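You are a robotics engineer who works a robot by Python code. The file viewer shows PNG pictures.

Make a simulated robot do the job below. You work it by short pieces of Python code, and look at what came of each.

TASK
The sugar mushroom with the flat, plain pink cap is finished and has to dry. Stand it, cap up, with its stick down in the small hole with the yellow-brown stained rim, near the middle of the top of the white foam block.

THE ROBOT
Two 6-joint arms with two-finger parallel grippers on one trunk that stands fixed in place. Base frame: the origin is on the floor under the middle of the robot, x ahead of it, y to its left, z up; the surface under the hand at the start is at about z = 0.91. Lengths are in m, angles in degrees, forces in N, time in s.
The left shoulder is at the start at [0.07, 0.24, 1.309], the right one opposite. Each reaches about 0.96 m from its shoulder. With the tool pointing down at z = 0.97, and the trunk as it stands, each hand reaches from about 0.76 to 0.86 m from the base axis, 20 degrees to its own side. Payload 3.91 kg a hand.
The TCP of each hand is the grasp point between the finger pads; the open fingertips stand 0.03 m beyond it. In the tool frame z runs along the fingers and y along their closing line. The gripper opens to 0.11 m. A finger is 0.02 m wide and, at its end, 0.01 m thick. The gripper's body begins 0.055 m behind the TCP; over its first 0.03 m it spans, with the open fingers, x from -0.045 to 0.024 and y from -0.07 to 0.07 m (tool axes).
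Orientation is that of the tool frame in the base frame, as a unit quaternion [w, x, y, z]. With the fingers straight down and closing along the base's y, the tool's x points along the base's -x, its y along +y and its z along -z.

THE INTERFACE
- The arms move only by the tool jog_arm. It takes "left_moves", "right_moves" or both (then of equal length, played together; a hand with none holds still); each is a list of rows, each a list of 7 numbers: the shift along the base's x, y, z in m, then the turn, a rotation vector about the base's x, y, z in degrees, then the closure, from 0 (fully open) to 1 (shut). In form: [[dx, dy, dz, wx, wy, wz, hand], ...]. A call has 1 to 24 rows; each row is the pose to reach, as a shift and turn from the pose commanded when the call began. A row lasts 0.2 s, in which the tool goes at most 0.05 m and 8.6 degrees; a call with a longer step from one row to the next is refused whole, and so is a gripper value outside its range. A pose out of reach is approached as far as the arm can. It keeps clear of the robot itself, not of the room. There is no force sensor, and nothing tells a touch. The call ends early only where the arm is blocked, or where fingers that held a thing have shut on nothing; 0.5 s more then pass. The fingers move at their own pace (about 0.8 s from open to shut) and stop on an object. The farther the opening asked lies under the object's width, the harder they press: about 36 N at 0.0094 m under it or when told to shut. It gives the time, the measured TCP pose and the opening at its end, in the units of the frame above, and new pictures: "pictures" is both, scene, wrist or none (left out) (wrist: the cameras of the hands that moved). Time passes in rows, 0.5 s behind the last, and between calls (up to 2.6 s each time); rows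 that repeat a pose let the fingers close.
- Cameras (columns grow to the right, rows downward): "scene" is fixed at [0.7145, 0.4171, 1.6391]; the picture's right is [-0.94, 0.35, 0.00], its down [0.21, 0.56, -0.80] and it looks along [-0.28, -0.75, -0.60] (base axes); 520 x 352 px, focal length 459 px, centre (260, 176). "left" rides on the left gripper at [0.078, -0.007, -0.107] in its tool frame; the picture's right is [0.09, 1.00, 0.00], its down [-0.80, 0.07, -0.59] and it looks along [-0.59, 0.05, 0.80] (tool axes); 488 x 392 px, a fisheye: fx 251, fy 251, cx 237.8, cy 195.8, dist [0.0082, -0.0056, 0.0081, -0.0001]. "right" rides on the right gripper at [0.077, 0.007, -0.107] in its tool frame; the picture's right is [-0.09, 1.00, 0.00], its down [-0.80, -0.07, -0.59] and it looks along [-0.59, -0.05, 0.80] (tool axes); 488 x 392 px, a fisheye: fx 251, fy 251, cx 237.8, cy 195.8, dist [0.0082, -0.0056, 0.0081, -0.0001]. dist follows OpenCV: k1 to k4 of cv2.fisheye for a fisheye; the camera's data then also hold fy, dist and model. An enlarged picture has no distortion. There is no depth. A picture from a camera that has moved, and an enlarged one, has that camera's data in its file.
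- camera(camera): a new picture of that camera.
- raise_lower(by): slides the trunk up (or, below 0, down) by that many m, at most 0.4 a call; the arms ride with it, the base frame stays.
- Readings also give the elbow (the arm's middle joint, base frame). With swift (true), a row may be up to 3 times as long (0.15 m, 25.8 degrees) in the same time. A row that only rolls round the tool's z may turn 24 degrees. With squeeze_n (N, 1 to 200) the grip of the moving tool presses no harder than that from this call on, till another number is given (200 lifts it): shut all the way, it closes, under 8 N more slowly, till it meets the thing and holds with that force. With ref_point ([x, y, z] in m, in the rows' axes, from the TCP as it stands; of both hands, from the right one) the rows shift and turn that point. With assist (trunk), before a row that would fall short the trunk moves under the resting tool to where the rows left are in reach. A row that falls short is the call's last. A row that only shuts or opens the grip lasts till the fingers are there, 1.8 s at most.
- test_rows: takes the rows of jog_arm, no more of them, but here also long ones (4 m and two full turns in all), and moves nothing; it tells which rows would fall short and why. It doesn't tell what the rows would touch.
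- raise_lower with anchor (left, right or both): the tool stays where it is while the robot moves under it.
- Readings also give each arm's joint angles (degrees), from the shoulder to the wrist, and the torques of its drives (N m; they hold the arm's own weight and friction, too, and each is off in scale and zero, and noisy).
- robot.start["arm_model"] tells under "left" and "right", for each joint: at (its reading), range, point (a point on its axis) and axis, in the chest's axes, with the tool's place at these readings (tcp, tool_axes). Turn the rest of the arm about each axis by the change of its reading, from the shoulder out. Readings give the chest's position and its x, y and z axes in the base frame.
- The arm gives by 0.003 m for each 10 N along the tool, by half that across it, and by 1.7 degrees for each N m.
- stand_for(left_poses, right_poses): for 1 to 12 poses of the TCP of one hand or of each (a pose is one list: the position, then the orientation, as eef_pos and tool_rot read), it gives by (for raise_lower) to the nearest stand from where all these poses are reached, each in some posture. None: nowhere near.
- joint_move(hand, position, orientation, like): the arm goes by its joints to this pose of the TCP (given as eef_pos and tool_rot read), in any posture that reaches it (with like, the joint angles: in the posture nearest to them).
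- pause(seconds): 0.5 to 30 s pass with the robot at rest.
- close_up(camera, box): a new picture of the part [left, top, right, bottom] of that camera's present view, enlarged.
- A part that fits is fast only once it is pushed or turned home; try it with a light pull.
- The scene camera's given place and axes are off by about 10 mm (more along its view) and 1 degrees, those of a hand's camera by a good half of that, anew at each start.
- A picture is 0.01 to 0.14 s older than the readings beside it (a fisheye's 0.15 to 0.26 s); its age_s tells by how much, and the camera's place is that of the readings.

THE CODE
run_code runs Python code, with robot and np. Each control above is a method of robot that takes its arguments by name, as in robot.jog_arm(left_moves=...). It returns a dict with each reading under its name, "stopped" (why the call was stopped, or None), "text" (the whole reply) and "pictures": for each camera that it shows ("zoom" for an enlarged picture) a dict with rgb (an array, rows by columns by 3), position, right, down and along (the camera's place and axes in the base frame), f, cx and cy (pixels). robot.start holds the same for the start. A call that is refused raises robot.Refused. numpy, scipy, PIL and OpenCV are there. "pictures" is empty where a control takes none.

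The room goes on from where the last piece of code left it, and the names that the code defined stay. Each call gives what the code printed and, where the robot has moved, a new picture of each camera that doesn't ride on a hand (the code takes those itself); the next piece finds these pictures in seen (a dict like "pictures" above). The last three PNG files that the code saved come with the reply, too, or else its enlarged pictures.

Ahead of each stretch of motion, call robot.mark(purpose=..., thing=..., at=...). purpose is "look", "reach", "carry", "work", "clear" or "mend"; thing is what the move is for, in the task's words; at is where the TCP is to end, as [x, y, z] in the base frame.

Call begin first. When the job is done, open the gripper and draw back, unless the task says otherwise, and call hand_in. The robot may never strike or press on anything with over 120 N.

Request:
begin()

```text
The code runs in /workdir/runs/start0.
time_s: 0.0
left_eef_pos: [0.7258, 0.239, 0.9955]
left_tool_rot: [0.0, 0.0, 1.0, 0.001]
left_finger_gap: 0.1098
left_joint angles: [48.0, 0.0, 0.0, 67.8, 0.0, -115.6, 0.0]
left_joint torques: [24.01, -2.35, -1.76, 8.52, -0.02, 0.46, -0.47]
left_elbow: [0.3905, 0.2391, 1.0497]
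right_eef_pos: [0.4829, -0.4978, 1.2112]
right_tool_rot: [0.0, 0.0, 1.0, -0.001]
right_finger_gap: 0.1103
right_joint angles: [-14.9, 127.5, 0.0, 107.1, 122.3, -65.1, 14.9]
right_joint torques: [14.08, 17.44, -0.85, -3.05, 0.06, -0.05, -0.07]
right_elbow: [0.1552, -0.5618, 1.5455]
trunk travel left (down, up): [-0.804, 0.136]
chest position: [0.0034, -0.0019, 1.3082]
chest axes: [[1.0, 0.0, -0.0032], [0.0, 1.0, 0.0013], [0.0032, -0.0013, 1.0]]
at 0 s; pictures: scene
```

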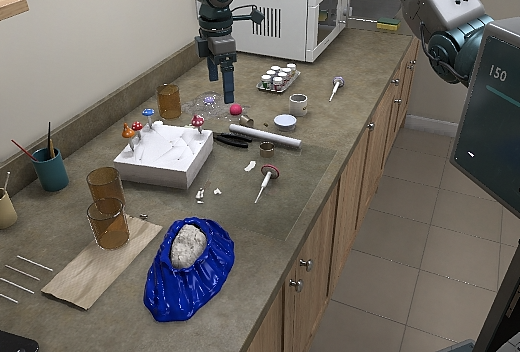

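```python
from PIL import Image
print(robot.start.keys())
print(robot.start['arm_model'])
def show(p,name,scale=1):
    im=Image.fromarray(p['rgb'].astype('uint8'))
    if scale!=1: im=im.resize((int(im.width*scale),int(im.height*scale)),Image.LANCZOS)
    im.save(name)
def meta(p): return {k:v for k,v in p.items() if k!='rgb'}
s0=robot.camera(camera='scene')['pictures']['scene']; print(meta(s0))
z=robot.close_up(camera='scene',box=[100,90,230,200])['pictures']['zoom']; show(z,'a.png'); print(meta(z), z['rgb'].shape)
z2=robot.close_up(camera='scene',box=[200,80,350,220])['pictures']['zoom']; show(z2,'b.png')
l=robot.camera(camera='left')['pictures']['left']; show(l,'c.png',2); print(meta(l))
```

```text
dict_keys(['stopped', 'text', 'time_s', 'left_eef_pos', 'left_tool_rot', 'left_finger_gap', 'left_joint angles', 'left_joint torques', 'left_elbow', 'right_eef_pos', 'right_tool_rot', 'right_finger_gap', 'right_joint angles', 'right_joint torques', 'right_elbow', 'trunk travel left (down, up)', 'chest position', 'chest axes', 'pictures', 'arm_model'])
{'left': {'at': [47.97, 0.03, 0.0, 67.78, 0.03, -115.55, -0.01], 'range': [[-66.0, 170.0], [-23.0, 147.0], [0.0, 0.0], [2.0, 144.0], [-164.0, 164.0], [-115.0, 115.0], [-172.0, 172.0]], 'point': [[0.0658, 0.1675, 0.0007], [0.0658, 0.2417, 0.0006], [0.1574, 0.2416, -0.0815], [0.3846, 0.2415, -0.258], [0.4969, 0.2416, -0.2257], [0.7171, 0.2418, -0.1186], [0.7174, 0.2417, -0.1736]], 'axis': [[0.0, -1.0, 0.0013], [0.6672, 0.0009, 0.7449], [0.0, 0.0, 0.0], [0.0004, -1.0, 0.0009], [-0.8993, -0.0008, -0.4373], [0.0001, -1.0, 0.0014], [-0.0066, 0.0014, 1.0]], 'slides': [False, False, False, False, False, False, False], 'tcp': [0.7183, 0.2415, -0.3086], 'tool_axes': [[-1.0, 0.0, -0.0066], [0.0, 1.0, -0.0014], [0.0066, -0.0014, -1.0]]},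 'right': {'at': [-14.89, 127.46, 0.0, 107.08, 122.29, -65.14, 14.87], 'range': [[-66.0, 170.0], [-23.0, 147.0], [0.0, 0.0], [2.0, 144.0], [-164.0, 164.0], [-115.0, 115.0], [-172.0, 172.0]], 'point': [[0.0658, -0.1641, 0.0011], [0.0658, -0.2383, 0.0012], [0.0848, -0.3359, 0.0737], [0.1485, -0.5635, 0.2377], [0.2584, -0.5519, 0.1996], [0.4736, -0.4949, 0.0978], [0.4739, -0.495, 0.0428]], 'axis': [[0.0, -1.0, 0.0013], [-0.9672, 0.0003, 0.2539], [0.0, 0.0, 0.0], [0.2015, 0.6092, 0.767], [0.8792, 0.2326, -0.4158], [0.2572, -0.9663, 0.0034], [0.0057, -0.002, -1.0]], 'slides': [False, False, False, False, False, False, False], 'tcp': [0.4747, -0.4953, -0.0922], 'tool_axes': [[-1.0, -0.0006, -0.0057], [-0.0006, 1.0, -0.002], [0.0057, -0.002, -1.0]]}}
{'position': array([0.7145, 0.4171, 1.6391]), 'right': array([-0.937 ,  0.3494,  0.    ]), 'down': array([ 0.2086,  0.5594, -0.8022]), 'along': array([-0.2803, -0.7517, -0.597 ]), 'f': 459.3, 'cx': 260.0, 'cy': 176.0, 'age_s': 0.086}
{'position': array([0.7145, 0.4171, 1.6391]), 'right': array([-0.937 ,  0.3494,  0.    ]), 'down': array([ 0.2086,  0.5594, -0.8022]), 'along': array([-0.2803, -0.7517, -0.597 ]), 'f': 1469.9, 'cx': 564.0, 'cy': 275.2, 'age_s': 0.086} (352, 520, 3)
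{'position': array([0.6476, 0.233 , 1.101 ]), 'right': array([-0.0876,  0.9961, -0.001 ]), 'down': array([0.8016, 0.0711, 0.5936]), 'along': array([ 0.5914,  0.0512, -0.8047]), 'f': 251.0, 'cx': 237.8, 'cy': 195.8, 'fy': 251.0, 'dist': array([ 0.0082, -0.0056,  0.0081, -0.0001]), 'model': 'fisheye', 'age_s': 0.259}
at 0 s; pictures: a.png, b.png, c.png
```

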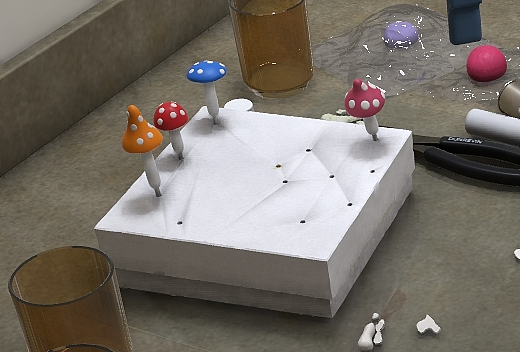

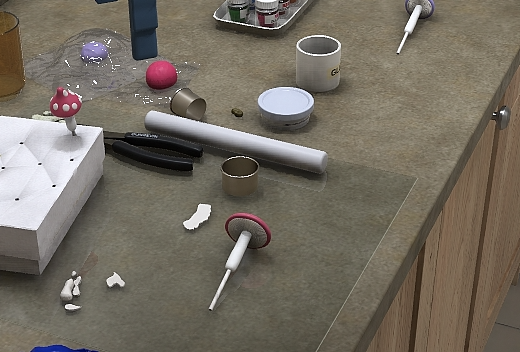

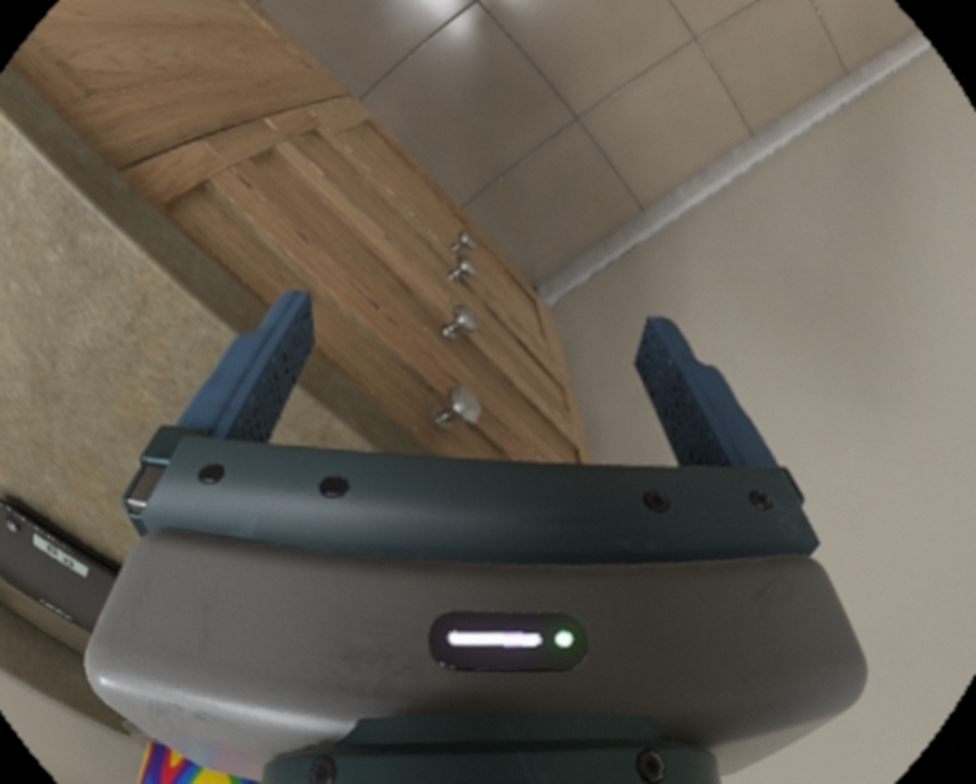

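```python
def ray(p,u,v):
    x=(u-p['cx'])/p['f']; y=(v-p['cy'])/p.get('fy',p['f'])
    if p.get('model')=='fisheye':
        import cv2
        K=np.array([[p['f'],0,p['cx']],[0,p['fy'],p['cy']],[0,0,1.]])
        x,y=cv2.fisheye.undistortPoints(np.array([[[u,v]]],float),K,np.array(p['dist'],float))[0,0]
    d=p['along']+x*p['right']+y*p['down']; return d/np.linalg.norm(d)
def onz(p,u,v,zz):
    d=ray(p,u,v); return p['position']+d*(zz-p['position'][2])/d[2]
za=robot.close_up(camera='scene',box=[235,155,310,206])['pictures']['zoom']; show(za,'a.png',2); print(meta(za))
zb=robot.close_up(camera='scene',box=[135,120,210,171])['pictures']['zoom']; show(zb,'b.png',2); print(meta(zb))
r0=robot.camera(camera='right')['pictures']['right']; show(r0,'c.png',2); print(meta(r0))
print(onz(z2,211,309,.912),onz(z2,248,230,.93), onz(z,279,166,.97), onz(z,332,317,.91))
```

```text
{'position': array([0.7145, 0.4171, 1.6391]), 'right': array([-0.937 ,  0.3494,  0.    ]), 'down': array([ 0.2086,  0.5594, -0.8022]), 'along': array([-0.2803, -0.7517, -0.597 ]), 'f': 3170.3, 'cx': 173.7, 'cy': 144.9, 'age_s': 0.086}
{'position': array([0.7145, 0.4171, 1.6391]), 'right': array([-0.937 ,  0.3494,  0.    ]), 'down': array([ 0.2086,  0.5594, -0.8022]), 'along': array([-0.2803, -0.7517, -0.597 ]), 'f': 3170.3, 'cx': 863.9, 'cy': 386.5, 'age_s': 0.086}
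{'position': array([ 0.4068, -0.4925,  1.3172]), 'right': array([0.0888, 0.9961, 0.0018]), 'down': array([ 0.801 , -0.0725,  0.5942]), 'along': array([ 0.592 , -0.0513, -0.8043]), 'f': 251.0, 'cx': 237.8, 'cy': 195.8, 'fy': 251.0, 'dist': array([ 0.0082, -0.0056,  0.0081, -0.0001]), 'model': 'fisheye', 'age_s': 0.178}
[ 0.42214715 -0.39854508  0.912     ] [ 0.3495143  -0.48503766  0.93      ] [ 0.57241201 -0.65490099  0.97      ] [ 0.56572135 -0.51330064  0.91      ]
at 0 s; pictures: a.png, b.png, c.png
```

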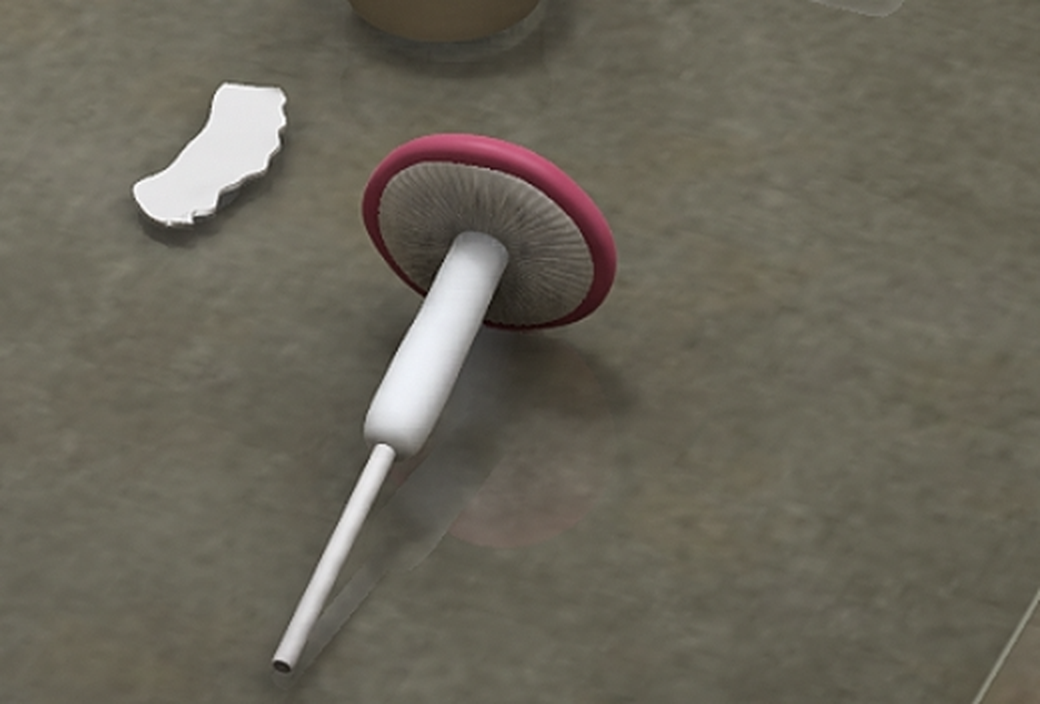

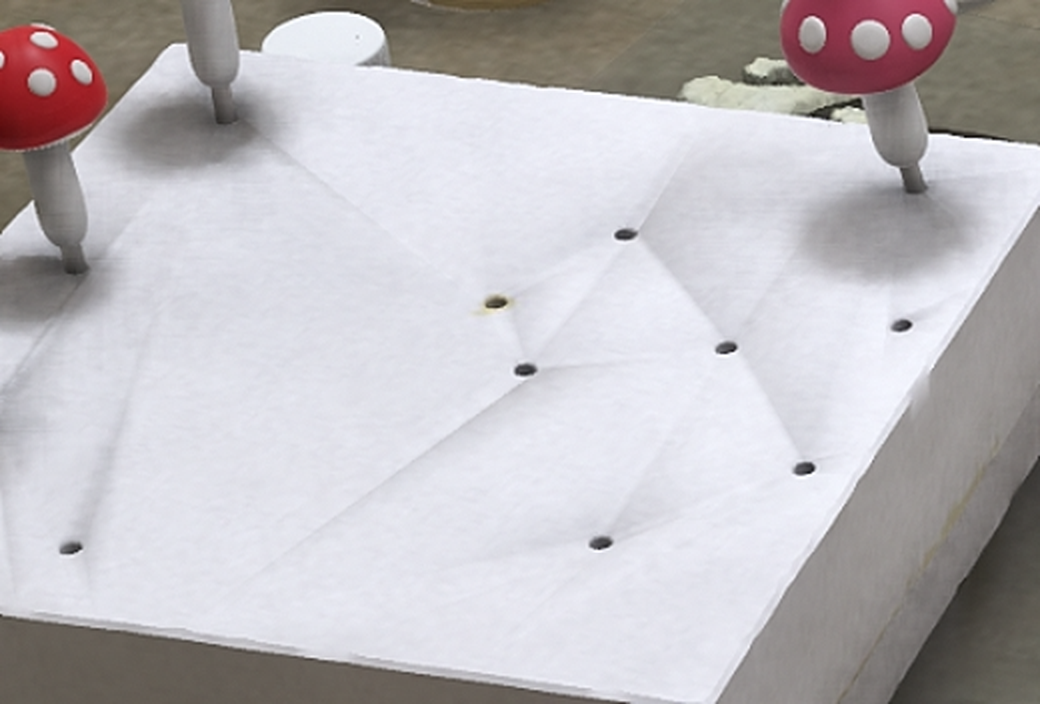

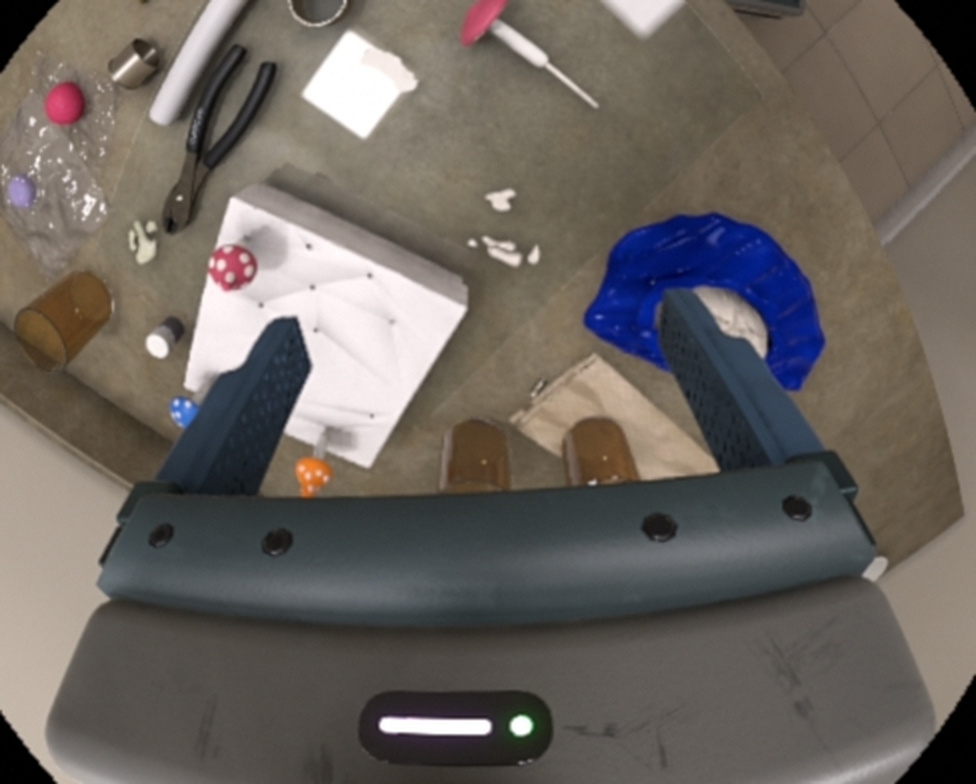

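```python
ra=robot.close_up(camera='right',box=[220,0,310,72])['pictures']['zoom']; show(ra,'a.png',2); print(meta(ra))
rb=robot.close_up(camera='right',box=[85,85,245,245])['pictures']['zoom']; show(rb,'b.png',2); print(meta(rb))
zc=robot.close_up(camera='scene',box=[300,60,375,111])['pictures']['zoom']; show(zc,'c.png',1.5); print(meta(zc))
```

```text
{'position': array([ 0.4068, -0.4925,  1.3172]), 'right': array([0.0888, 0.9961, 0.0018]), 'down': array([ 0.801 , -0.0725,  0.5942]), 'along': array([ 0.592 , -0.0513, -0.8043]), 'f': 1012.4, 'cx': 99.0, 'cy': 1032.2, 'age_s': 0.178}
{'position': array([ 0.4068, -0.4925,  1.3172]), 'right': array([0.0888, 0.9961, 0.0018]), 'down': array([ 0.801 , -0.0725,  0.5942]), 'along': array([ 0.592 , -0.0513, -0.8043]), 'f': 623.2, 'cx': 468.8, 'cy': 342.9, 'age_s': 0.178}
{'position': array([0.7145, 0.4171, 1.6391]), 'right': array([-0.937 ,  0.3494,  0.    ]), 'down': array([ 0.2086,  0.5594, -0.8022]), 'along': array([-0.2803, -0.7517, -0.597 ]), 'f': 3170.3, 'cx': -274.9, 'cy': 800.6, 'age_s': 0.086}
at 0 s; pictures: a.png, b.png, c.png
```

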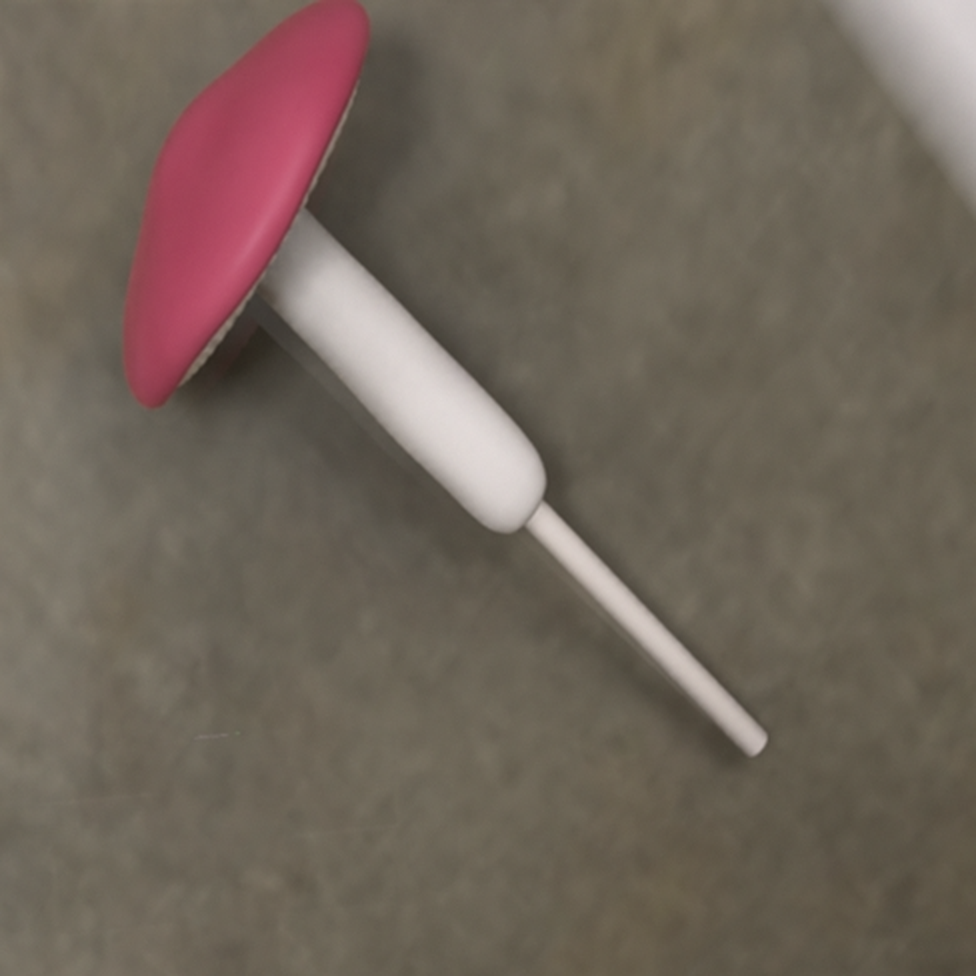

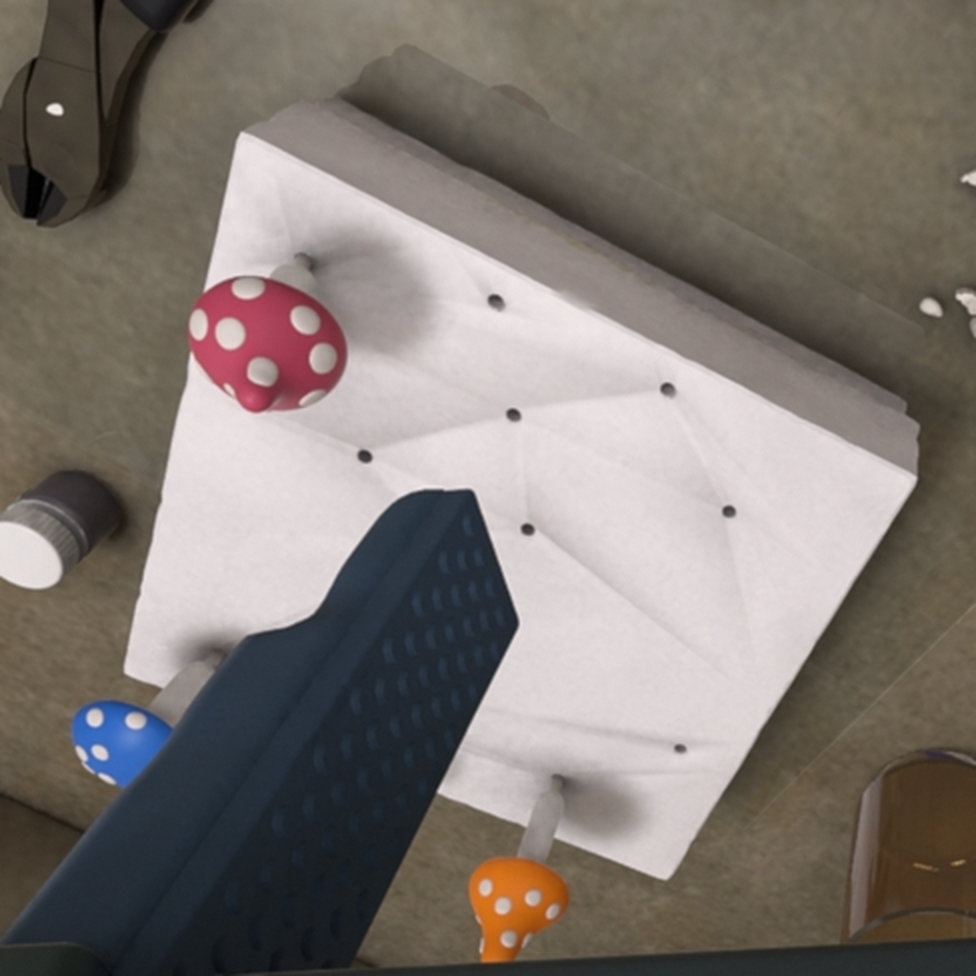

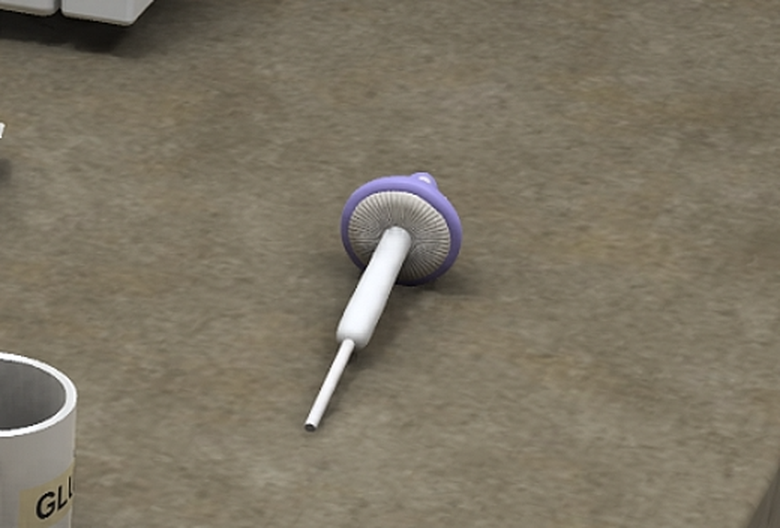

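```python
def tri(rs):
    A=np.zeros((3,3));b=np.zeros(3)
    for o,d in rs:
        M=np.eye(3)-np.outer(d,d);A+=M;b+=M@o
    X=np.linalg.solve(A,b)
    return X,[np.linalg.norm(np.cross(X-o,d)) for o,d in rs]
def R_(p,u,v,s=2): return (p['position'],ray(p,u/s,v/s))
np.set_printoptions(precision=4,suppress=True)
holes={'A':((901,325),(496,301)),'B':((804,468),(667,389)),'C':((726,347),(513,414)),'D':((625,234),(364,456)),'E':((525,370),(527,529)),'F':((600,542),(729,511)),'G':((70,548),(680,748))}
for k,(a,b) in holes.items(): print(k,*tri([R_(zb,*a),R_(rb,*b)]))
print('tip',*tri([R_(za,282,665),R_(ra,759,746)]))
print('junc',*tri([R_(za,386,447),R_(ra,534,512)]))
print('top',*tri([R_(za,482,250),R_(ra,275,245)]))
for zz in (.95,.96,.97,.98): print(onz(zb,248,151,zz))
```

```text
A [ 0.5076 -0.6197  0.9754] [np.float64(0.008157173516689466), np.float64(0.008157173516689356)]
B [ 0.5371 -0.5785  0.9749] [np.float64(0.00824742106235195), np.float64(0.008247421062351807)]
C [ 0.5407 -0.6244  0.9755] [np.float64(0.008003059096605945), np.float64(0.008003059096605845)]
D [ 0.5497 -0.6715  0.9763] [np.float64(0.007934880129862444), np.float64(0.00793488012986231)]
E [ 0.5784 -0.6309  0.9754] [np.float64(0.007994933194330561), np.float64(0.007994933194330537)]
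F [ 0.5778 -0.5681  0.975 ] [np.float64(0.00804157857712542), np.float64(0.008041578577125712)]
G [ 0.6691 -0.6025  0.9748] [np.float64(0.007867867216012738), np.float64(0.007867867216012603)]
tip [ 0.4315 -0.3978  0.9143] [np.float64(0.007943666247395238), np.float64(0.00794366624739528)]
junc [ 0.397  -0.437   0.9246] [np.float64(0.007962881821222751), np.float64(0.007962881821222697)]
top [ 0.3634 -0.4752  0.9339] [np.float64(0.00810850240146438), np.float64(0.00810850240146438)]
[ 0.5686 -0.6871  0.95  ]
[ 0.5707 -0.6711  0.96  ]
[ 0.5729 -0.655   0.97  ]
[ 0.575 -0.639  0.98 ]
at 0 s; pictures: none, as the robot has not moved
```

```python
zg=robot.close_up(camera='scene',box=[150,0,310,110])['pictures']['zoom']; show(zg,'a.png',2); print(meta(zg))
rf1=robot.close_up(camera='right',box=[70,145,180,255])['pictures']['zoom']; show(rf1,'b.png',2); print(meta(rf1))
rf2=robot.close_up(camera='right',box=[310,135,420,245])['pictures']['zoom']; show(rf2,'c.png',2); print(meta(rf2))
rr=robot.camera(camera='right'); print(rr['text'], rr.keys())
```

```text
{'position': array([0.7145, 0.4171, 1.6391]), 'right': array([-0.937 ,  0.3494,  0.    ]), 'down': array([ 0.2086,  0.5594, -0.8022]), 'along': array([-0.2803, -0.7517, -0.597 ]), 'f': 1469.9, 'cx': 356.0, 'cy': 563.2, 'age_s': 0.086}
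{'position': array([ 0.4068, -0.4925,  1.3172]), 'right': array([0.0888, 0.9961, 0.0018]), 'down': array([ 0.801 , -0.0725,  0.5942]), 'along': array([ 0.592 , -0.0513, -0.8043]), 'f': 855.9, 'cx': 688.6, 'cy': 225.9, 'age_s': 0.178}
{'position': array([ 0.4068, -0.4925,  1.3172]), 'right': array([0.0888, 0.9961, 0.0018]), 'down': array([ 0.801 , -0.0725,  0.5942]), 'along': array([ 0.592 , -0.0513, -0.8043]), 'f': 800.9, 'cx': -237.2, 'cy': 267.7, 'age_s': 0.178}
taken dict_keys(['stopped', 'text', 'taken', 'pictures'])
at 0 s; pictures: a.png, b.png, c.png
```

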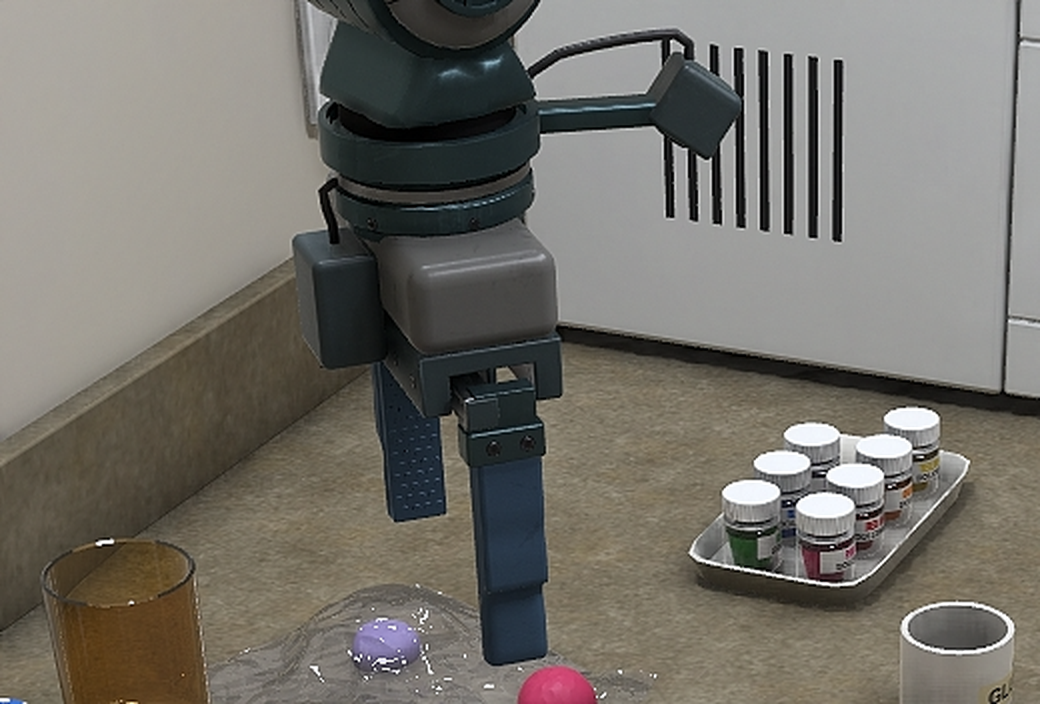

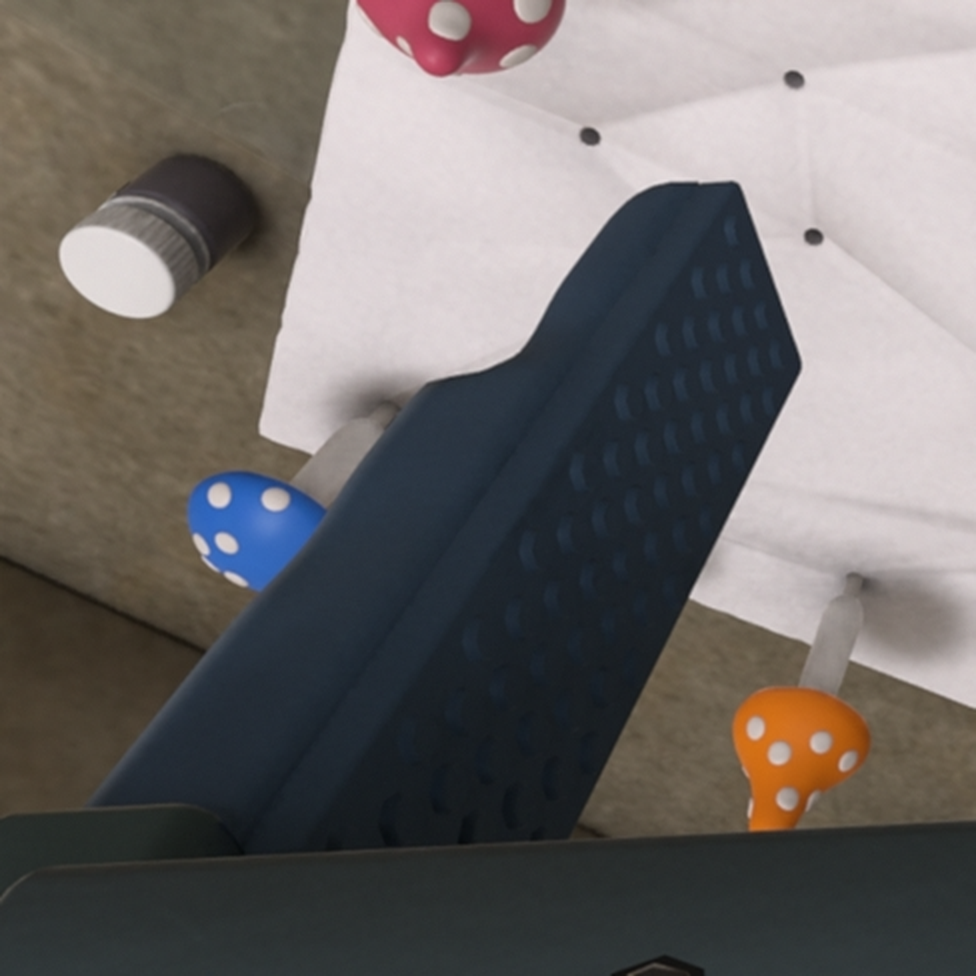

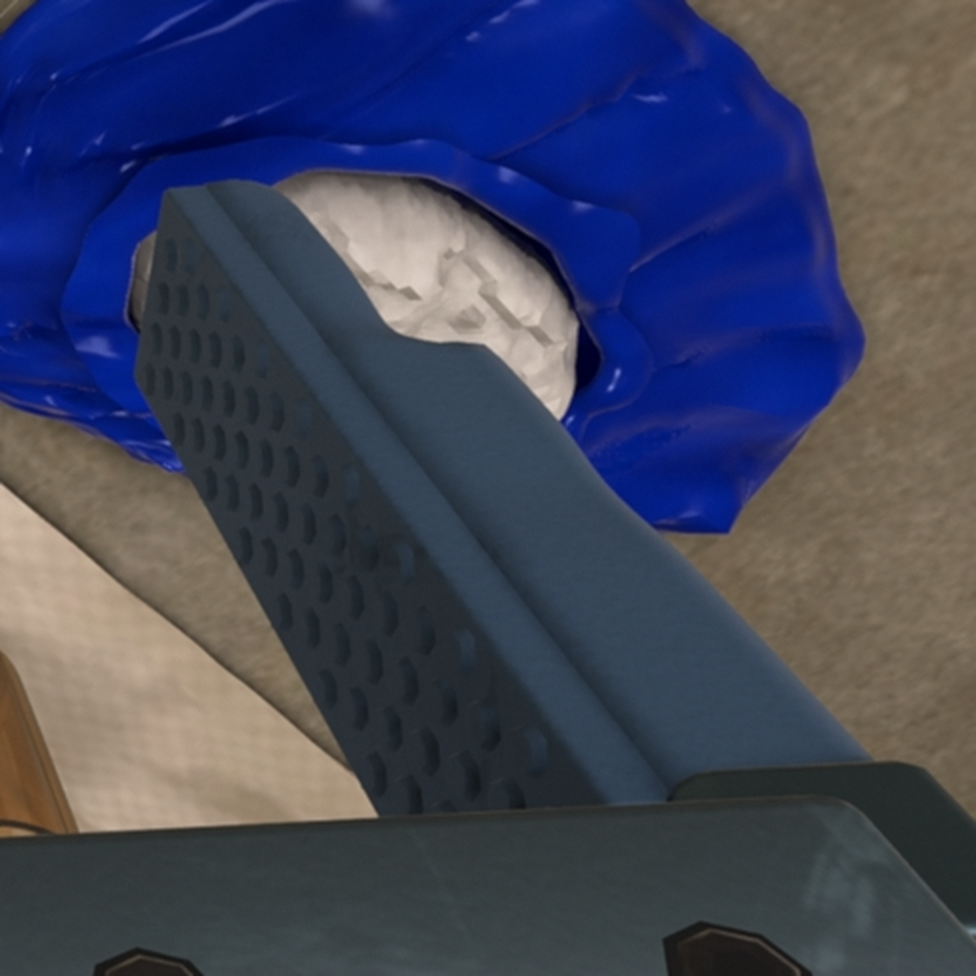

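```python
from scipy.spatial.transform import Rotation as Rot
from scipy.optimize import least_squares
import cv2
def qR(q): return Rot.from_quat([q[1],q[2],q[3],q[0]]).as_matrix()
def Rq(R):
    q=Rot.from_matrix(R).as_quat(); return [float(q[3]),float(q[0]),float(q[1]),float(q[2])]
def camR(p):
    M=np.c_[p['right'],p['down'],p['along']]; U,_,V=np.linalg.svd(M); return U@V
def proj(p,X,s=2):
    c=camR(p).T@(np.array(X)-p['position']); return s*np.array([p['f']*c[0]/c[2]+p['cx'],p['f']*c[1]/c[2]+p['cy']])
P0=np.array(robot.start['right_eef_pos']);R0=qR(robot.start['right_tool_rot'])
print(robot.start['right_eef_pos'],robot.start['right_tool_rot'])
print('cam in tool',R0.T@(r0['position']-P0),'\n',R0.T@camR(r0))
for y,p in((-.055,rf1),(.055,rf2)):
    for x in (.01,-.01):
        X=P0+R0@[x,y,.03]; print(x,y,proj(p,X),proj(zg,X))
```

```text
[0.4829, -0.4978, 1.2112] [0.0, 0.0, 1.0, -0.001]
cam in tool [ 0.0761  0.0051 -0.106 ] 
 [[-0.0888 -0.801  -0.592 ]
 [ 0.996  -0.0737 -0.0497]
 [-0.0038 -0.5941  0.8044]]
0.01 -0.055 [761.5227 187.1682] [402.8853 506.2881]
-0.01 -0.055 [824.7534 374.2175] [349.5056 514.5438]
0.01 0.055 [129.5058 189.6179] [491.4538 638.1484]
-0.01 0.055 [102.2376 378.0681] [434.0921 647.8508]
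at 0 s; pictures: none, as the robot has not moved
```

```python
poses={0:(P0,R0)}
CT=R0.T@(r0['position']-P0); CR=R0.T@camR(r0)
ST=s0['position'].copy(); SR=camR(s0)
obs=[]  # (cam, poseid, name, xn, yn, sigma_rad)
def add(cam,pid,name,p,u,v,sig=1.5,s=2):
    obs.append((cam,pid,name,(u/s-p['cx'])/p['f'],(v/s-p['cy'])/p['f'],sig/s/p['f']))
def blob(p,u,v,r=16,s=2):
    g=p['rgb'].astype(float).mean(2);u/=s;v/=s;r=r/s
    yy,xx=np.mgrid[:g.shape[0],:g.shape[1]]
    for _ in range(3):
        d=np.hypot(xx+.5-u,yy+.5-v); bg=np.median(g[(d>r*.85)&(d<r*1.15)]); lo=g[d<r].min()
        w=np.clip((bg-g)/(bg-lo)-.2,0,.3)*(d<r)
        u=(w*(xx+.5)).sum()/w.sum();v=(w*(yy+.5)).sum()/w.sum()
    return u*s,v*s
for k,(a,b) in holes.items():
    add('s',0,k,zb,*blob(zb,*a,r=20),sig=1); add('h',0,k,rb,*blob(rb,*b),sig=.7)
add('s',0,'T',zb,*blob(zb,496,302,r=22),sig=1)
add('s',0,'tip',za,282,665,2);add('h',0,'tip',ra,759,746,2)
add('s',0,'junc',za,386,447,4);add('h',0,'junc',ra,534,512,4)
toolpts={'f--':[-.01,-.055,.03],'f+-':[.01,-.055,.03],'f-+':[-.01,.055,.03],'f++':[.01,.055,.03]}
toolsig={k:[.0004,.0002,.0007] for k in toolpts}
add('h',0,'f+-',rf1,737,181,2);add('h',0,'f--',rf1,802,366,2);add('h',0,'f++',rf2,164,189,2);add('h',0,'f-+',rf2,134,379,2)
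add('s',0,'f+-',zg,446,514,2);add('s',0,'f--',zg,394,522,2)
W={}
def cams(x,pids):
    ct=CT+CR@x[0:3]; cr=CR@Rot.from_rotvec(x[3:6]).as_matrix()
    st=ST+SR@x[6:9]; sr=SR@Rot.from_rotvec(x[9:12]).as_matrix()
    ps={}
    for i,k in enumerate(pids):
        d=x[12+6*i:18+6*i]; ps[k]=(poses[k][0]+d[:3],Rot.from_rotvec(d[3:]).as_matrix()@poses[k][1])
    return ct,cr,st,sr,ps
def BA(verbose=True,psig=(.0003,.0012)):
    global ct,cr,st,sr,ps,cov_
    pids=list(poses); names=sorted({o[2] for o in obs}); n0=12+6*len(pids)
    x0=np.zeros(n0+3*len(names))
    for i,n in enumerate(names):
        x0[n0+3*i:n0+3*i+3]=toolpts[n] if n in toolpts else W.get(n,[.5,-.55,.95])
    def res(x):
        ct,cr,st,sr,ps=cams(x,pids); X={n:x[n0+3*i:n0+3*i+3] for i,n in enumerate(names)}
        r=[]
        for cam,pid,n,xn,yn,sg in obs:
            P,R=ps[pid]; Y=P+R@X[n] if n in toolpts else X[n]
            c=sr.T@(Y-st) if cam=='s' else cr.T@(R.T@(Y-P)-ct)
            r+=[(c[0]/c[2]-xn)/sg,(c[1]/c[2]-yn)/sg]
        r+=list(x[0:3]/[.004,.004,.008])+list(x[3:6]/.008)+list(x[6:9]/[.008,.008,.016])+list(x[9:12]/.014)
        for i in range(len(pids)): r+=list(x[12+6*i:15+6*i]/psig[0])+list(x[15+6*i:18+6*i]/psig[1])
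        for n in names:
            if n in toolpts: r+=list((X[n]-toolpts[n])/toolsig[n])
        hz=[X[k][2] for k in 'ABCDEFGT']; r+=list((hz-np.mean(hz))/.0003)
        return np.array(r)
    s=least_squares(res,x0,x_scale=.001)
    ct,cr,st,sr,ps=cams(s.x,pids); cov_=np.linalg.inv(s.jac.T@s.jac); sd=np.sqrt(np.diag(cov_))
    for i,n in enumerate(names): W[n]=s.x[n0+3*i:n0+3*i+3]
    if verbose:
        print('cost',2*s.cost,'dof',len(s.fun)-len(s.x))
        print('hand',s.x[:3]*1e3,np.degrees(s.x[3:6]),'sd',sd[:3]*1e3,np.degrees(sd[3:6]));print('scene',s.x[6:9]*1e3,np.degrees(s.x[9:12]))
        for i,k in enumerate(pids): print(' pose',k,s.x[12+6*i:15+6*i]*1e3,np.degrees(s.x[15+6*i:18+6*i]))
        for i,n in enumerate(names): print(n,W[n],np.round(sd[n0+3*i:n0+3*i+3]*1e3,1))
        for j,o in enumerate(obs):
            if np.hypot(*s.fun[2*j:2*j+2])>2: print('  big',o[:3],s.fun[2*j:2*j+2])
def cal(p,pid=None):
    q=dict(p)
    if pid is None: t,R=st,sr
    else: t,R=ps[pid][0]+ps[pid][1]@ct,ps[pid][1]@cr
    q.update(position=t,right=R[:,0],down=R[:,1],along=R[:,2]); return q
BA()
zz_=cal(z);rb_=cal(rb,0);ra_=cal(ra,0);za_=cal(za)
print('pinkspot top',tri([R_(zz_,357,82,1),R_(rb_,254,396)]),'base',tri([R_(zz_,375,139,1),R_(rb_,304,261)]))
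print('orange base',tri([R_(zz_,158,195,1),R_(rb_,558,782)]))
print('top',tri([R_(za_,482,250),R_(ra_,275,245)]))
for n,(u,v) in {'red':(182,158),'blue':(215,123),'c1':(412,130),'c2':(327,261),'c3':(95,229),'c4':(204,106)}.items(): print(n,onz(zz_,u,v,W['T'][2]))
```

```text
cost 12.953356776933342 dof 28
hand [ 0.7614 -1.4958  6.7558] [-0.3566 -0.3167 -0.4593] sd [1.0958 0.6196 0.4738] [0.2141 0.3658 0.2031]
scene [-4.2818 -5.536  21.3756] [-0.0074 -0.8726  0.5984]
 pose 0 [-0.0019  0.0121 -0.0018] [-0.0073 -0.0068  0.0016]
A [ 0.5183 -0.6244  0.9774] [1.  2.  2.3]
B [ 0.5472 -0.5832  0.9774] [1.  1.7 2.3]
C [ 0.5513 -0.6294  0.9773] [1.1 2.1 2.3]
D [ 0.5605 -0.677   0.9773] [1.2 2.6 2.3]
E [ 0.5887 -0.636   0.9773] [1.3 2.2 2.3]
F [ 0.5875 -0.5732  0.9773] [1.2 1.8 2.3]
G [ 0.6784 -0.6076  0.9773] [1.8 2.3 2.3]
T [ 0.5892 -0.6617  0.9773] [1.3 2.5 2.3]
f++ [0.0097 0.055  0.0297] [0.3 0.2 0.6]
f+- [ 0.0097 -0.055   0.03  ] [0.3 0.2 0.5]
f-+ [-0.0098  0.0551  0.03  ] [0.3 0.2 0.5]
f-- [-0.0096 -0.0551  0.0303] [0.3 0.2 0.5]
junc [ 0.4093 -0.4446  0.9306] [1.1 1.4 2.8]
tip [ 0.4427 -0.4066  0.9197] [1.1 1.4 2.8]
pinkspot top (array([ 0.5152, -0.6623,  1.0409]), [np.float64(0.00048334612666052105), np.float64(0.0004833461266605769)]) base (array([ 0.5035, -0.6725,  0.978 ]), [np.float64(0.00042272828636345534), np.float64(0.00042272828636358924)])
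orange base (array([ 0.6893, -0.6538,  0.978 ]), [np.float64(0.00010594544629603405), np.float64(0.00010594544629621235)])
top (array([ 0.3769, -0.4813,  0.9404]), [np.float64(0.00035789767003893756), np.float64(0.00035789767003885066)])
red [ 0.6627 -0.7046  0.9773]
blue [ 0.6272 -0.7521  0.9773]
c1 [ 0.4701 -0.6767  0.9773]
c2 [ 0.5813 -0.5147  0.9773]
c3 [ 0.7422 -0.6238  0.9773]
c4 [ 0.6315 -0.7854  0.9773]
at 0 s; pictures: none, as the robot has not moved
```

```python
am=robot.start['arm_model']['right']
CP=np.array(robot.start['chest position']);CA=np.array(robot.start['chest axes']).T
def FK(q,full=False):
    R=np.eye(3);t=np.zeros(3);pts=[]
    for i in range(7):
        ax=np.array(am['axis'][i]);p=np.array(am['point'][i]); pts.append(CP+CA@(R@p+t))
        if np.linalg.norm(ax)<.5: continue
        Ri=Rot.from_rotvec(ax/np.linalg.norm(ax)*np.radians(q[i]-am['at'][i])).as_matrix()
        t=t+R@(p-Ri@p);R=R@Ri
    out=(CP+CA@(R@np.array(am['tcp'])+t),CA@R@np.array(am['tool_axes']).T)
    return out+(pts,) if full else out
def IK(P,R,q0):
    idx=[0,1,3,4,5,6]
    def f(x):
        q=np.zeros(7);q[idx]=x;p,r=FK(q);return np.r_[(p-P)*3,Rot.from_matrix(r@R.T).as_rotvec()]
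    s=least_squares(f,np.array(q0,float)[idx],method='lm');q=np.zeros(7);q[idx]=s.x;return q,np.linalg.norm(s.fun)
def ori(head,pitch):
    h=np.radians(head);p=np.radians(pitch)
    zt=np.array([np.cos(h)*np.cos(p),np.sin(h)*np.cos(p),-np.sin(p)]); yt=np.array([np.sin(h),-np.cos(h),0])
    return np.c_[np.cross(yt,zt),yt,zt]
print(ori(0,25), ori(180,90))
a=W['junc']-W['tip'];print(np.linalg.norm(a));a/=np.linalg.norm(a);print(a,np.degrees(np.arctan2(-a[1],-a[0])),np.degrees(np.arcsin(a[2])))
# top-down rectified view
def rect(p,c,half,zz,n=800):
    xs=np.linspace(c[0]+half,c[0]-half,n);ys=np.linspace(c[1]+half,c[1]-half,n)
    X=np.stack(list(np.meshgrid(xs,ys,indexing='ij'))+[np.full((n,n),zz)],-1)
    C=(X-p['position'])@camR(p);u=p['f']*C[...,0]/C[...,2]+p['cx']-.5;v=p['f']*C[...,1]/C[...,2]+p['cy']-.5
    return cv2.remap(p['rgb'],u.astype('f4'),v.astype('f4'),cv2.INTER_CUBIC)
Image.fromarray(rect(ra_,(.4,-.455),.07,.935)).save('a.png')
for uv in[(150,405),(355,5),(185,110),(545,465),(487,522),(312,213),(258,290),(650,612),(632,635)]: print(uv,onz(ra_,uv[0]/2,uv[1]/2,.938))
```

```text
[[ 0.4226  0.      0.9063]
 [ 0.     -1.      0.    ]
 [ 0.9063  0.     -0.4226]] [[-1.  0. -0.]
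 [ 0.  1.  0.]
 [ 0.  0. -1.]]
0.05176729754446916
[-0.6455 -0.7342  0.2105] 48.67869787457663 12.152251948774976
(150, 405) [ 0.3925 -0.5002  0.938 ]
(355, 5) [ 0.3546 -0.4695  0.938 ]
(185, 110) [ 0.3626 -0.4925  0.938 ]
(545, 465) [ 0.4041 -0.444   0.938 ]
(487, 522) [ 0.4099 -0.4523  0.938 ]
(312, 213) [ 0.3742 -0.4761  0.938 ]
(258, 290) [ 0.3815 -0.484   0.938 ]
(650, 612) [ 0.4228 -0.4281  0.938 ]
(632, 635) [ 0.4254 -0.4306  0.938 ]
at 0 s; pictures: a.png
```

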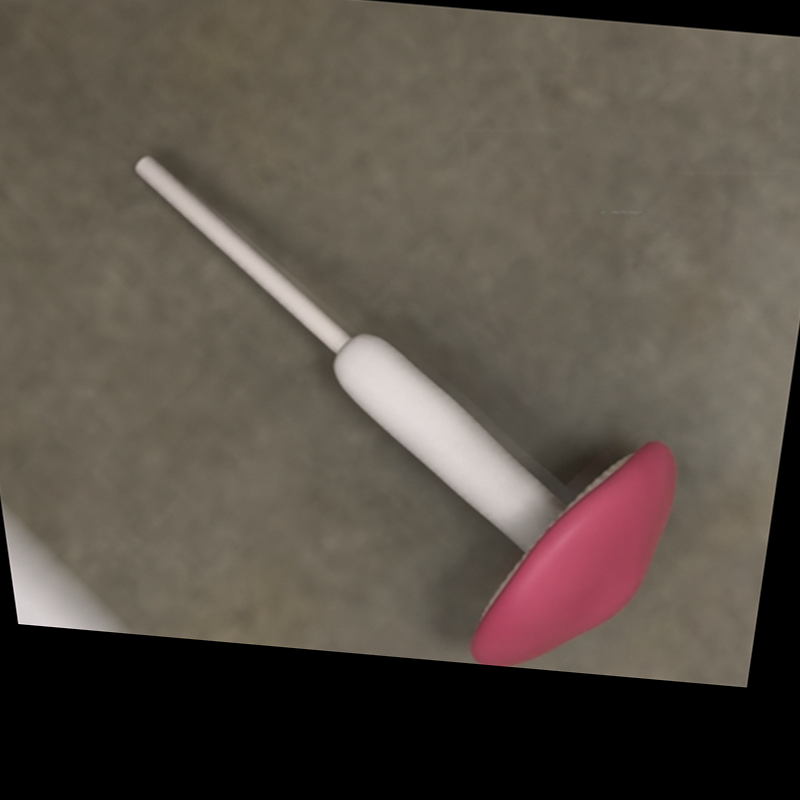

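```python
from scipy.spatial.transform import Slerp
def interp(Pa,Ra,Pb,Rb,n):
    sl=Slerp([0,1],Rot.from_matrix([Ra,Rb]));return [(Pa+(Pb-Pa)*t,sl(t).as_matrix()) for t in np.linspace(0,1,n+1)[1:]]
th=27
G=W['junc']+a*.016
Rg=ori(-131.3,90+th-12.15);Pg=G-Rg[:,2]*.021
print(G,Pg,Rg.T@a)
def track(path,q,pr=1):
    for i,(P,R) in enumerate(path):
        q,e=IK(P,R,q)
        if i%pr==pr-1: 
            pts=FK(q,True)[2];print(np.round(q),round(e,4),'elbow',np.round(pts[3],3),'wrist',np.round(pts[5],3))
    return q
q0=np.array(robot.start['right_joint angles'])
qg=track(interp(P0,R0,Pg,Rg,8),q0,2)
for hd in(-45,-60,-75,-90):
    print(hd);Ri=ori(hd,th);Pi=W['T']+[0,0,.052+.016+.01]-Ri[:,2]*.021
    q=track(interp(Pg+[0,0,.05],Rg,Pi,Ri,12),qg,3);track(interp(Pi,Ri,Pi-[0,0,.055],Ri,2),q,2)
```

```text
[ 0.399  -0.4563  0.9339] [ 0.3954 -0.4603  0.9542] [ 0.891   0.0004 -0.454 ]
[-16. 117.   0. 113. 110. -61.  11.] 0.0 elbow [ 0.14  -0.605  1.484] wrist [ 0.45  -0.495  1.337]
[-15. 102.   0. 118.  95. -64.   4.] 0.0 elbow [ 0.111 -0.641  1.386] wrist [ 0.419 -0.494  1.271]
[-18.  90.   0. 119.  84. -64.  -7.] 0.0198 elbow [ 0.088 -0.65   1.303] wrist [ 0.396 -0.491  1.204]
[-30.  90.   0. 119.  80. -50. -19.] 0.0154 elbow [ 0.087 -0.65   1.299] wrist [ 0.368 -0.494  1.136]
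-45
[-30. 108.   0. 118.  76. -52. -27.] 0.0 elbow [ 0.147 -0.631  1.406] wrist [ 0.408 -0.485  1.205]
[-38. 121.   0. 115.  60. -50. -29.] 0.0 elbow [ 0.213 -0.593  1.461] wrist [ 0.436 -0.478  1.201]
[-43. 124.   0. 111.  38. -53. -34.] 0.0 elbow [ 0.241 -0.58   1.461] wrist [ 0.449 -0.49   1.181]
[-49. 123.   0. 104.  14. -54. -41.] 0.0 elbow [ 0.249 -0.585  1.441] wrist [ 0.456 -0.529  1.151]
[-60. 128.   0. 100.  10. -55. -28.] 0.0 elbow [ 0.299 -0.562  1.419] wrist [ 0.456 -0.529  1.096]
-60
[-32. 112.   0. 117.  80. -50. -24.] 0.0 elbow [ 0.17  -0.619  1.43 ] wrist [ 0.418 -0.483  1.206]
[-41. 127.   0. 112.  69. -49. -25.] 0.0 elbow [ 0.248 -0.566  1.482] wrist [ 0.457 -0.472  1.204]
[-48. 133.   0. 107.  52. -54. -28.] 0.0 elbow [ 0.291 -0.538  1.483] wrist [ 0.481 -0.474  1.183]
[-54. 134.   0. 101.  33. -60. -33.] 0.0 elbow [ 0.313 -0.533  1.461] wrist [ 0.495 -0.499  1.151]
[-64. 138.   0.  97.  31. -59. -24.] 0.0 elbow [ 0.351 -0.515  1.426] wrist [ 0.495 -0.499  1.096]
-75
[-34. 116.   0. 116.  85. -48. -22.] 0.0 elbow [ 0.188 -0.609  1.446] wrist [ 0.427 -0.483  1.207]
[-44. 132.   0. 109.  79. -49. -24.] 0.0 elbow [ 0.275 -0.544  1.494] wrist [ 0.478 -0.47   1.205]
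[-51. 140.   0. 102.  68. -55. -27.] 0.0 elbow [ 0.327 -0.503  1.49 ] wrist [ 0.515 -0.466  1.185]
[-59. 143.   0.  95.  54. -62. -31.] 0.0 elbow [ 0.36  -0.486  1.463] wrist [ 0.541 -0.48   1.151]
[-67. 146.   0.  91.  53. -60. -25.] 0.0 elbow [ 0.388 -0.472  1.423] wrist [ 0.541 -0.48   1.096]
-90
[-36. 119.   0. 115.  90. -47. -21.] 0.0 elbow [ 0.201 -0.6    1.457] wrist [ 0.436 -0.485  1.208]
[-46. 136.   0. 106.  90. -49. -25.] 0.0 elbow [ 0.295 -0.526  1.499] wrist [ 0.499 -0.471  1.207]
[-54. 145.   0.  96.  84. -57. -29.] 0.0 elbow [ 0.353 -0.476  1.488] wrist [ 0.55  -0.465  1.186]
[-63. 149.   0.  86.  74. -65. -34.] 0.0 elbow [ 0.391 -0.451  1.452] wrist [ 0.589 -0.474  1.151]
[-71. 151.   0.  82.  74. -62. -30.] 0.0 elbow [ 0.414 -0.44   1.409] wrist [ 0.589 -0.474  1.096]
at 0 s; pictures: none, as the robot has not moved
```

```python
CP0=CP.copy()
rng=np.array(am['range'])
def allIK(P,R):
    out=[]
    for q0_ in ([-30,120,0,110,60,-50,-20],[30,60,0,110,60,-50,-90],[-30,120,0,110,-120,50,160],[30,60,0,110,-120,50,90],[30,50,0,100,120,50,30]):
        q,e=IK(P,R,q0_);q=(q+180)%360-180
        if e<1e-4 and not any(np.abs(q-o).max()<1 for o in out): out.append(q)
    return [(np.round(q).astype(int).tolist(),int(min(np.minimum(q-rng[:,0],rng[:,1]-q)[[0,1,3,4,5,6]]))) for q in out]
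for dz in(-.1,0,.04,.08,.12):
    CP=CP0+[0,0,dz];print('dz',dz);print('  grasp',allIK(Pg,Rg));print('  pre',allIK(Pg-Rg[:,2]*.06,Rg))
    for hd in(-55,):
        Ri=ori(hd,th);Pi=W['T']+[0,0,.052+.016+.01]-Ri[:,2]*.021
        print('  above',allIK(Pi,Ri));print('  in',allIK(Pi-[0,0,.058],Ri));print('  out',allIK(Pi-[0,0,.058]-Ri[:,2]*.07,Ri))
CP=CP0
print(robot.stand_for(right_poses=[list(Pg)+Rq(Rg),list(Pg-Rg[:,2]*.06)+Rq(Rg),list(Pi)+Rq(Ri),list(Pi-[0,0,.058])+Rq(Ri)]))
```

```text
dz -0.1
  grasp []
  pre []
  above [([-35, 125, 0, 106, 34, -60, -54], 21), ([19, 55, 0, 106, 4, -87, -124], 28), ([-35, 125, 0, 106, -146, 60, 126], 17), ([19, 55, 0, 106, -176, 87, 56], -12)]
  in [([-45, 128, 0, 104, 29, -59, -43], 18), ([14, 52, 0, 104, 0, -81, -120], 33), ([-45, 128, 0, 104, -151, 59, 137], 13), ([14, 52, 0, 104, 180, 81, 60], -15)]
  out [([-37, 126, 0, 116, 31, -69, -45], 20), ([12, 54, 0, 116, 1, -92, -118], 22), ([-37, 126, 0, 116, -149, 69, 135], 14), ([12, 54, 0, 116, -179, 92, 62], -15)]
dz 0
  grasp []
  pre []
  above [([-52, 131, 0, 102, 26, -59, -35], 13), ([11, 49, 0, 102, -4, -77, -118], 37), ([-52, 131, 0, 102, -154, 59, 145], 10), ([11, 49, 0, 102, 176, 77, 62], -12)]
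  in [([-63, 135, 0, 98, 24, -58, -25], 2), ([8, 45, 0, 98, -9, -71, -116], 43), ([-63, 135, 0, 98, -156, 58, 155], 2), ([8, 45, 0, 98, 171, 71, 64], -6)]
  out [([-56, 134, 0, 111, 25, -67, -26], 10), ([4, 46, 0, 111, -9, -82, -115], 33), ([-56, 134, 0, 111, -155, 67, 154], 8), ([4, 46, 0, 111, 171, 82, 65], -6)]
dz 0.04
  grasp [([-49, 108, 0, 116, 81, -25, -12], 17), ([-49, 108, 0, 116, -99, 25, 168], 4)]
  pre []
  above [([-60, 134, 0, 99, 24, -58, -28], 6), ([8, 46, 0, 99, -8, -73, -117], 41), ([-60, 134, 0, 99, -156, 58, 152], 6), ([8, 46, 0, 99, 172, 73, 63], -8)]
  in [([-70, 138, 0, 94, 23, -57, -18], -4), ([7, 42, 0, 94, -13, -67, -115], 47), ([-70, 138, 0, 94, -157, 57, 162], -4), ([7, 42, 0, 94, 167, 67, 65], -3)]
  out [([-63, 137, 0, 108, 24, -66, -19], 2), ([2, 43, 0, 108, -13, -77, -114], 36), ([-63, 137, 0, 108, -156, 66, 161], 2), ([2, 43, 0, 108, 167, 77, 66], -2)]
dz 0.08
  grasp [([-62, 118, 0, 112, 72, -11, 3], 4), ([-62, 118, 0, 112, -108, 11, -177], -5), ([-19, 62, 0, 112, 65, -69, -31], 31)]
  pre []
  above [([-67, 137, 0, 96, 23, -57, -21], 0), ([7, 43, 0, 96, -11, -69, -116], 45), ([-67, 137, 0, 96, -157, 57, 159], 0), ([7, 43, 0, 96, 169, 69, 64], -4)]
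  in [([-77, 141, 0, 90, 23, -56, -13], -11), ([6, 39, 0, 90, -17, -63, -113], 52), ([-77, 141, 0, 90, -157, 56, 167], -11), ([6, 39, 0, 90, 163, 63, 67], 0)]
  out [([-71, 141, 0, 104, 23, -66, -13], -4), ([0, 39, 0, 104, -17, -73, -113], 40), ([-71, 141, 0, 104, -157, 66, 167], -4), ([0, 39, 0, 104, 163, 73, 67], 0)]
dz 0.12
  grasp [([-72, 126, 0, 108, 1, -4, 78], -5), ([-72, 126, 0, 108, -179, 4, -102], -14), ([-18, 54, 0, 108, 59, -71, -36], 36)]
  pre [([-53, 108, 0, 114, 80, -22, -13], 13), ([-53, 108, 0, 114, -100, 22, 167], 4)]
  above [([-74, 140, 0, 92, 23, -57, -15], -8), ([6, 40, 0, 92, -15, -65, -114], 50), ([-74, 140, 0, 92, -157, 57, 165], -8), ([6, 40, 0, 92, 165, 65, 66], 0)]
  in [([-84, 144, 0, 85, 23, -55, -8], -17), ([6, 36, 0, 85, -21, -58, -111], 57), ([-84, 144, 0, 85, -157, 55, 172], -17), ([6, 36, 0, 85, 159, 58, 69], 4)]
  out [([-77, 144, 0, 99, 23, -65, -8], -11), ([-77, 144, 0, 99, -157, 65, 172], -11), ([0, 36, 0, 99, 159, 68, 69], 4)]
{'stopped': None, 'text': 'by: 0.1', 'by': 0.1, 'pictures': {}}
at 0 s; pictures: scene
```

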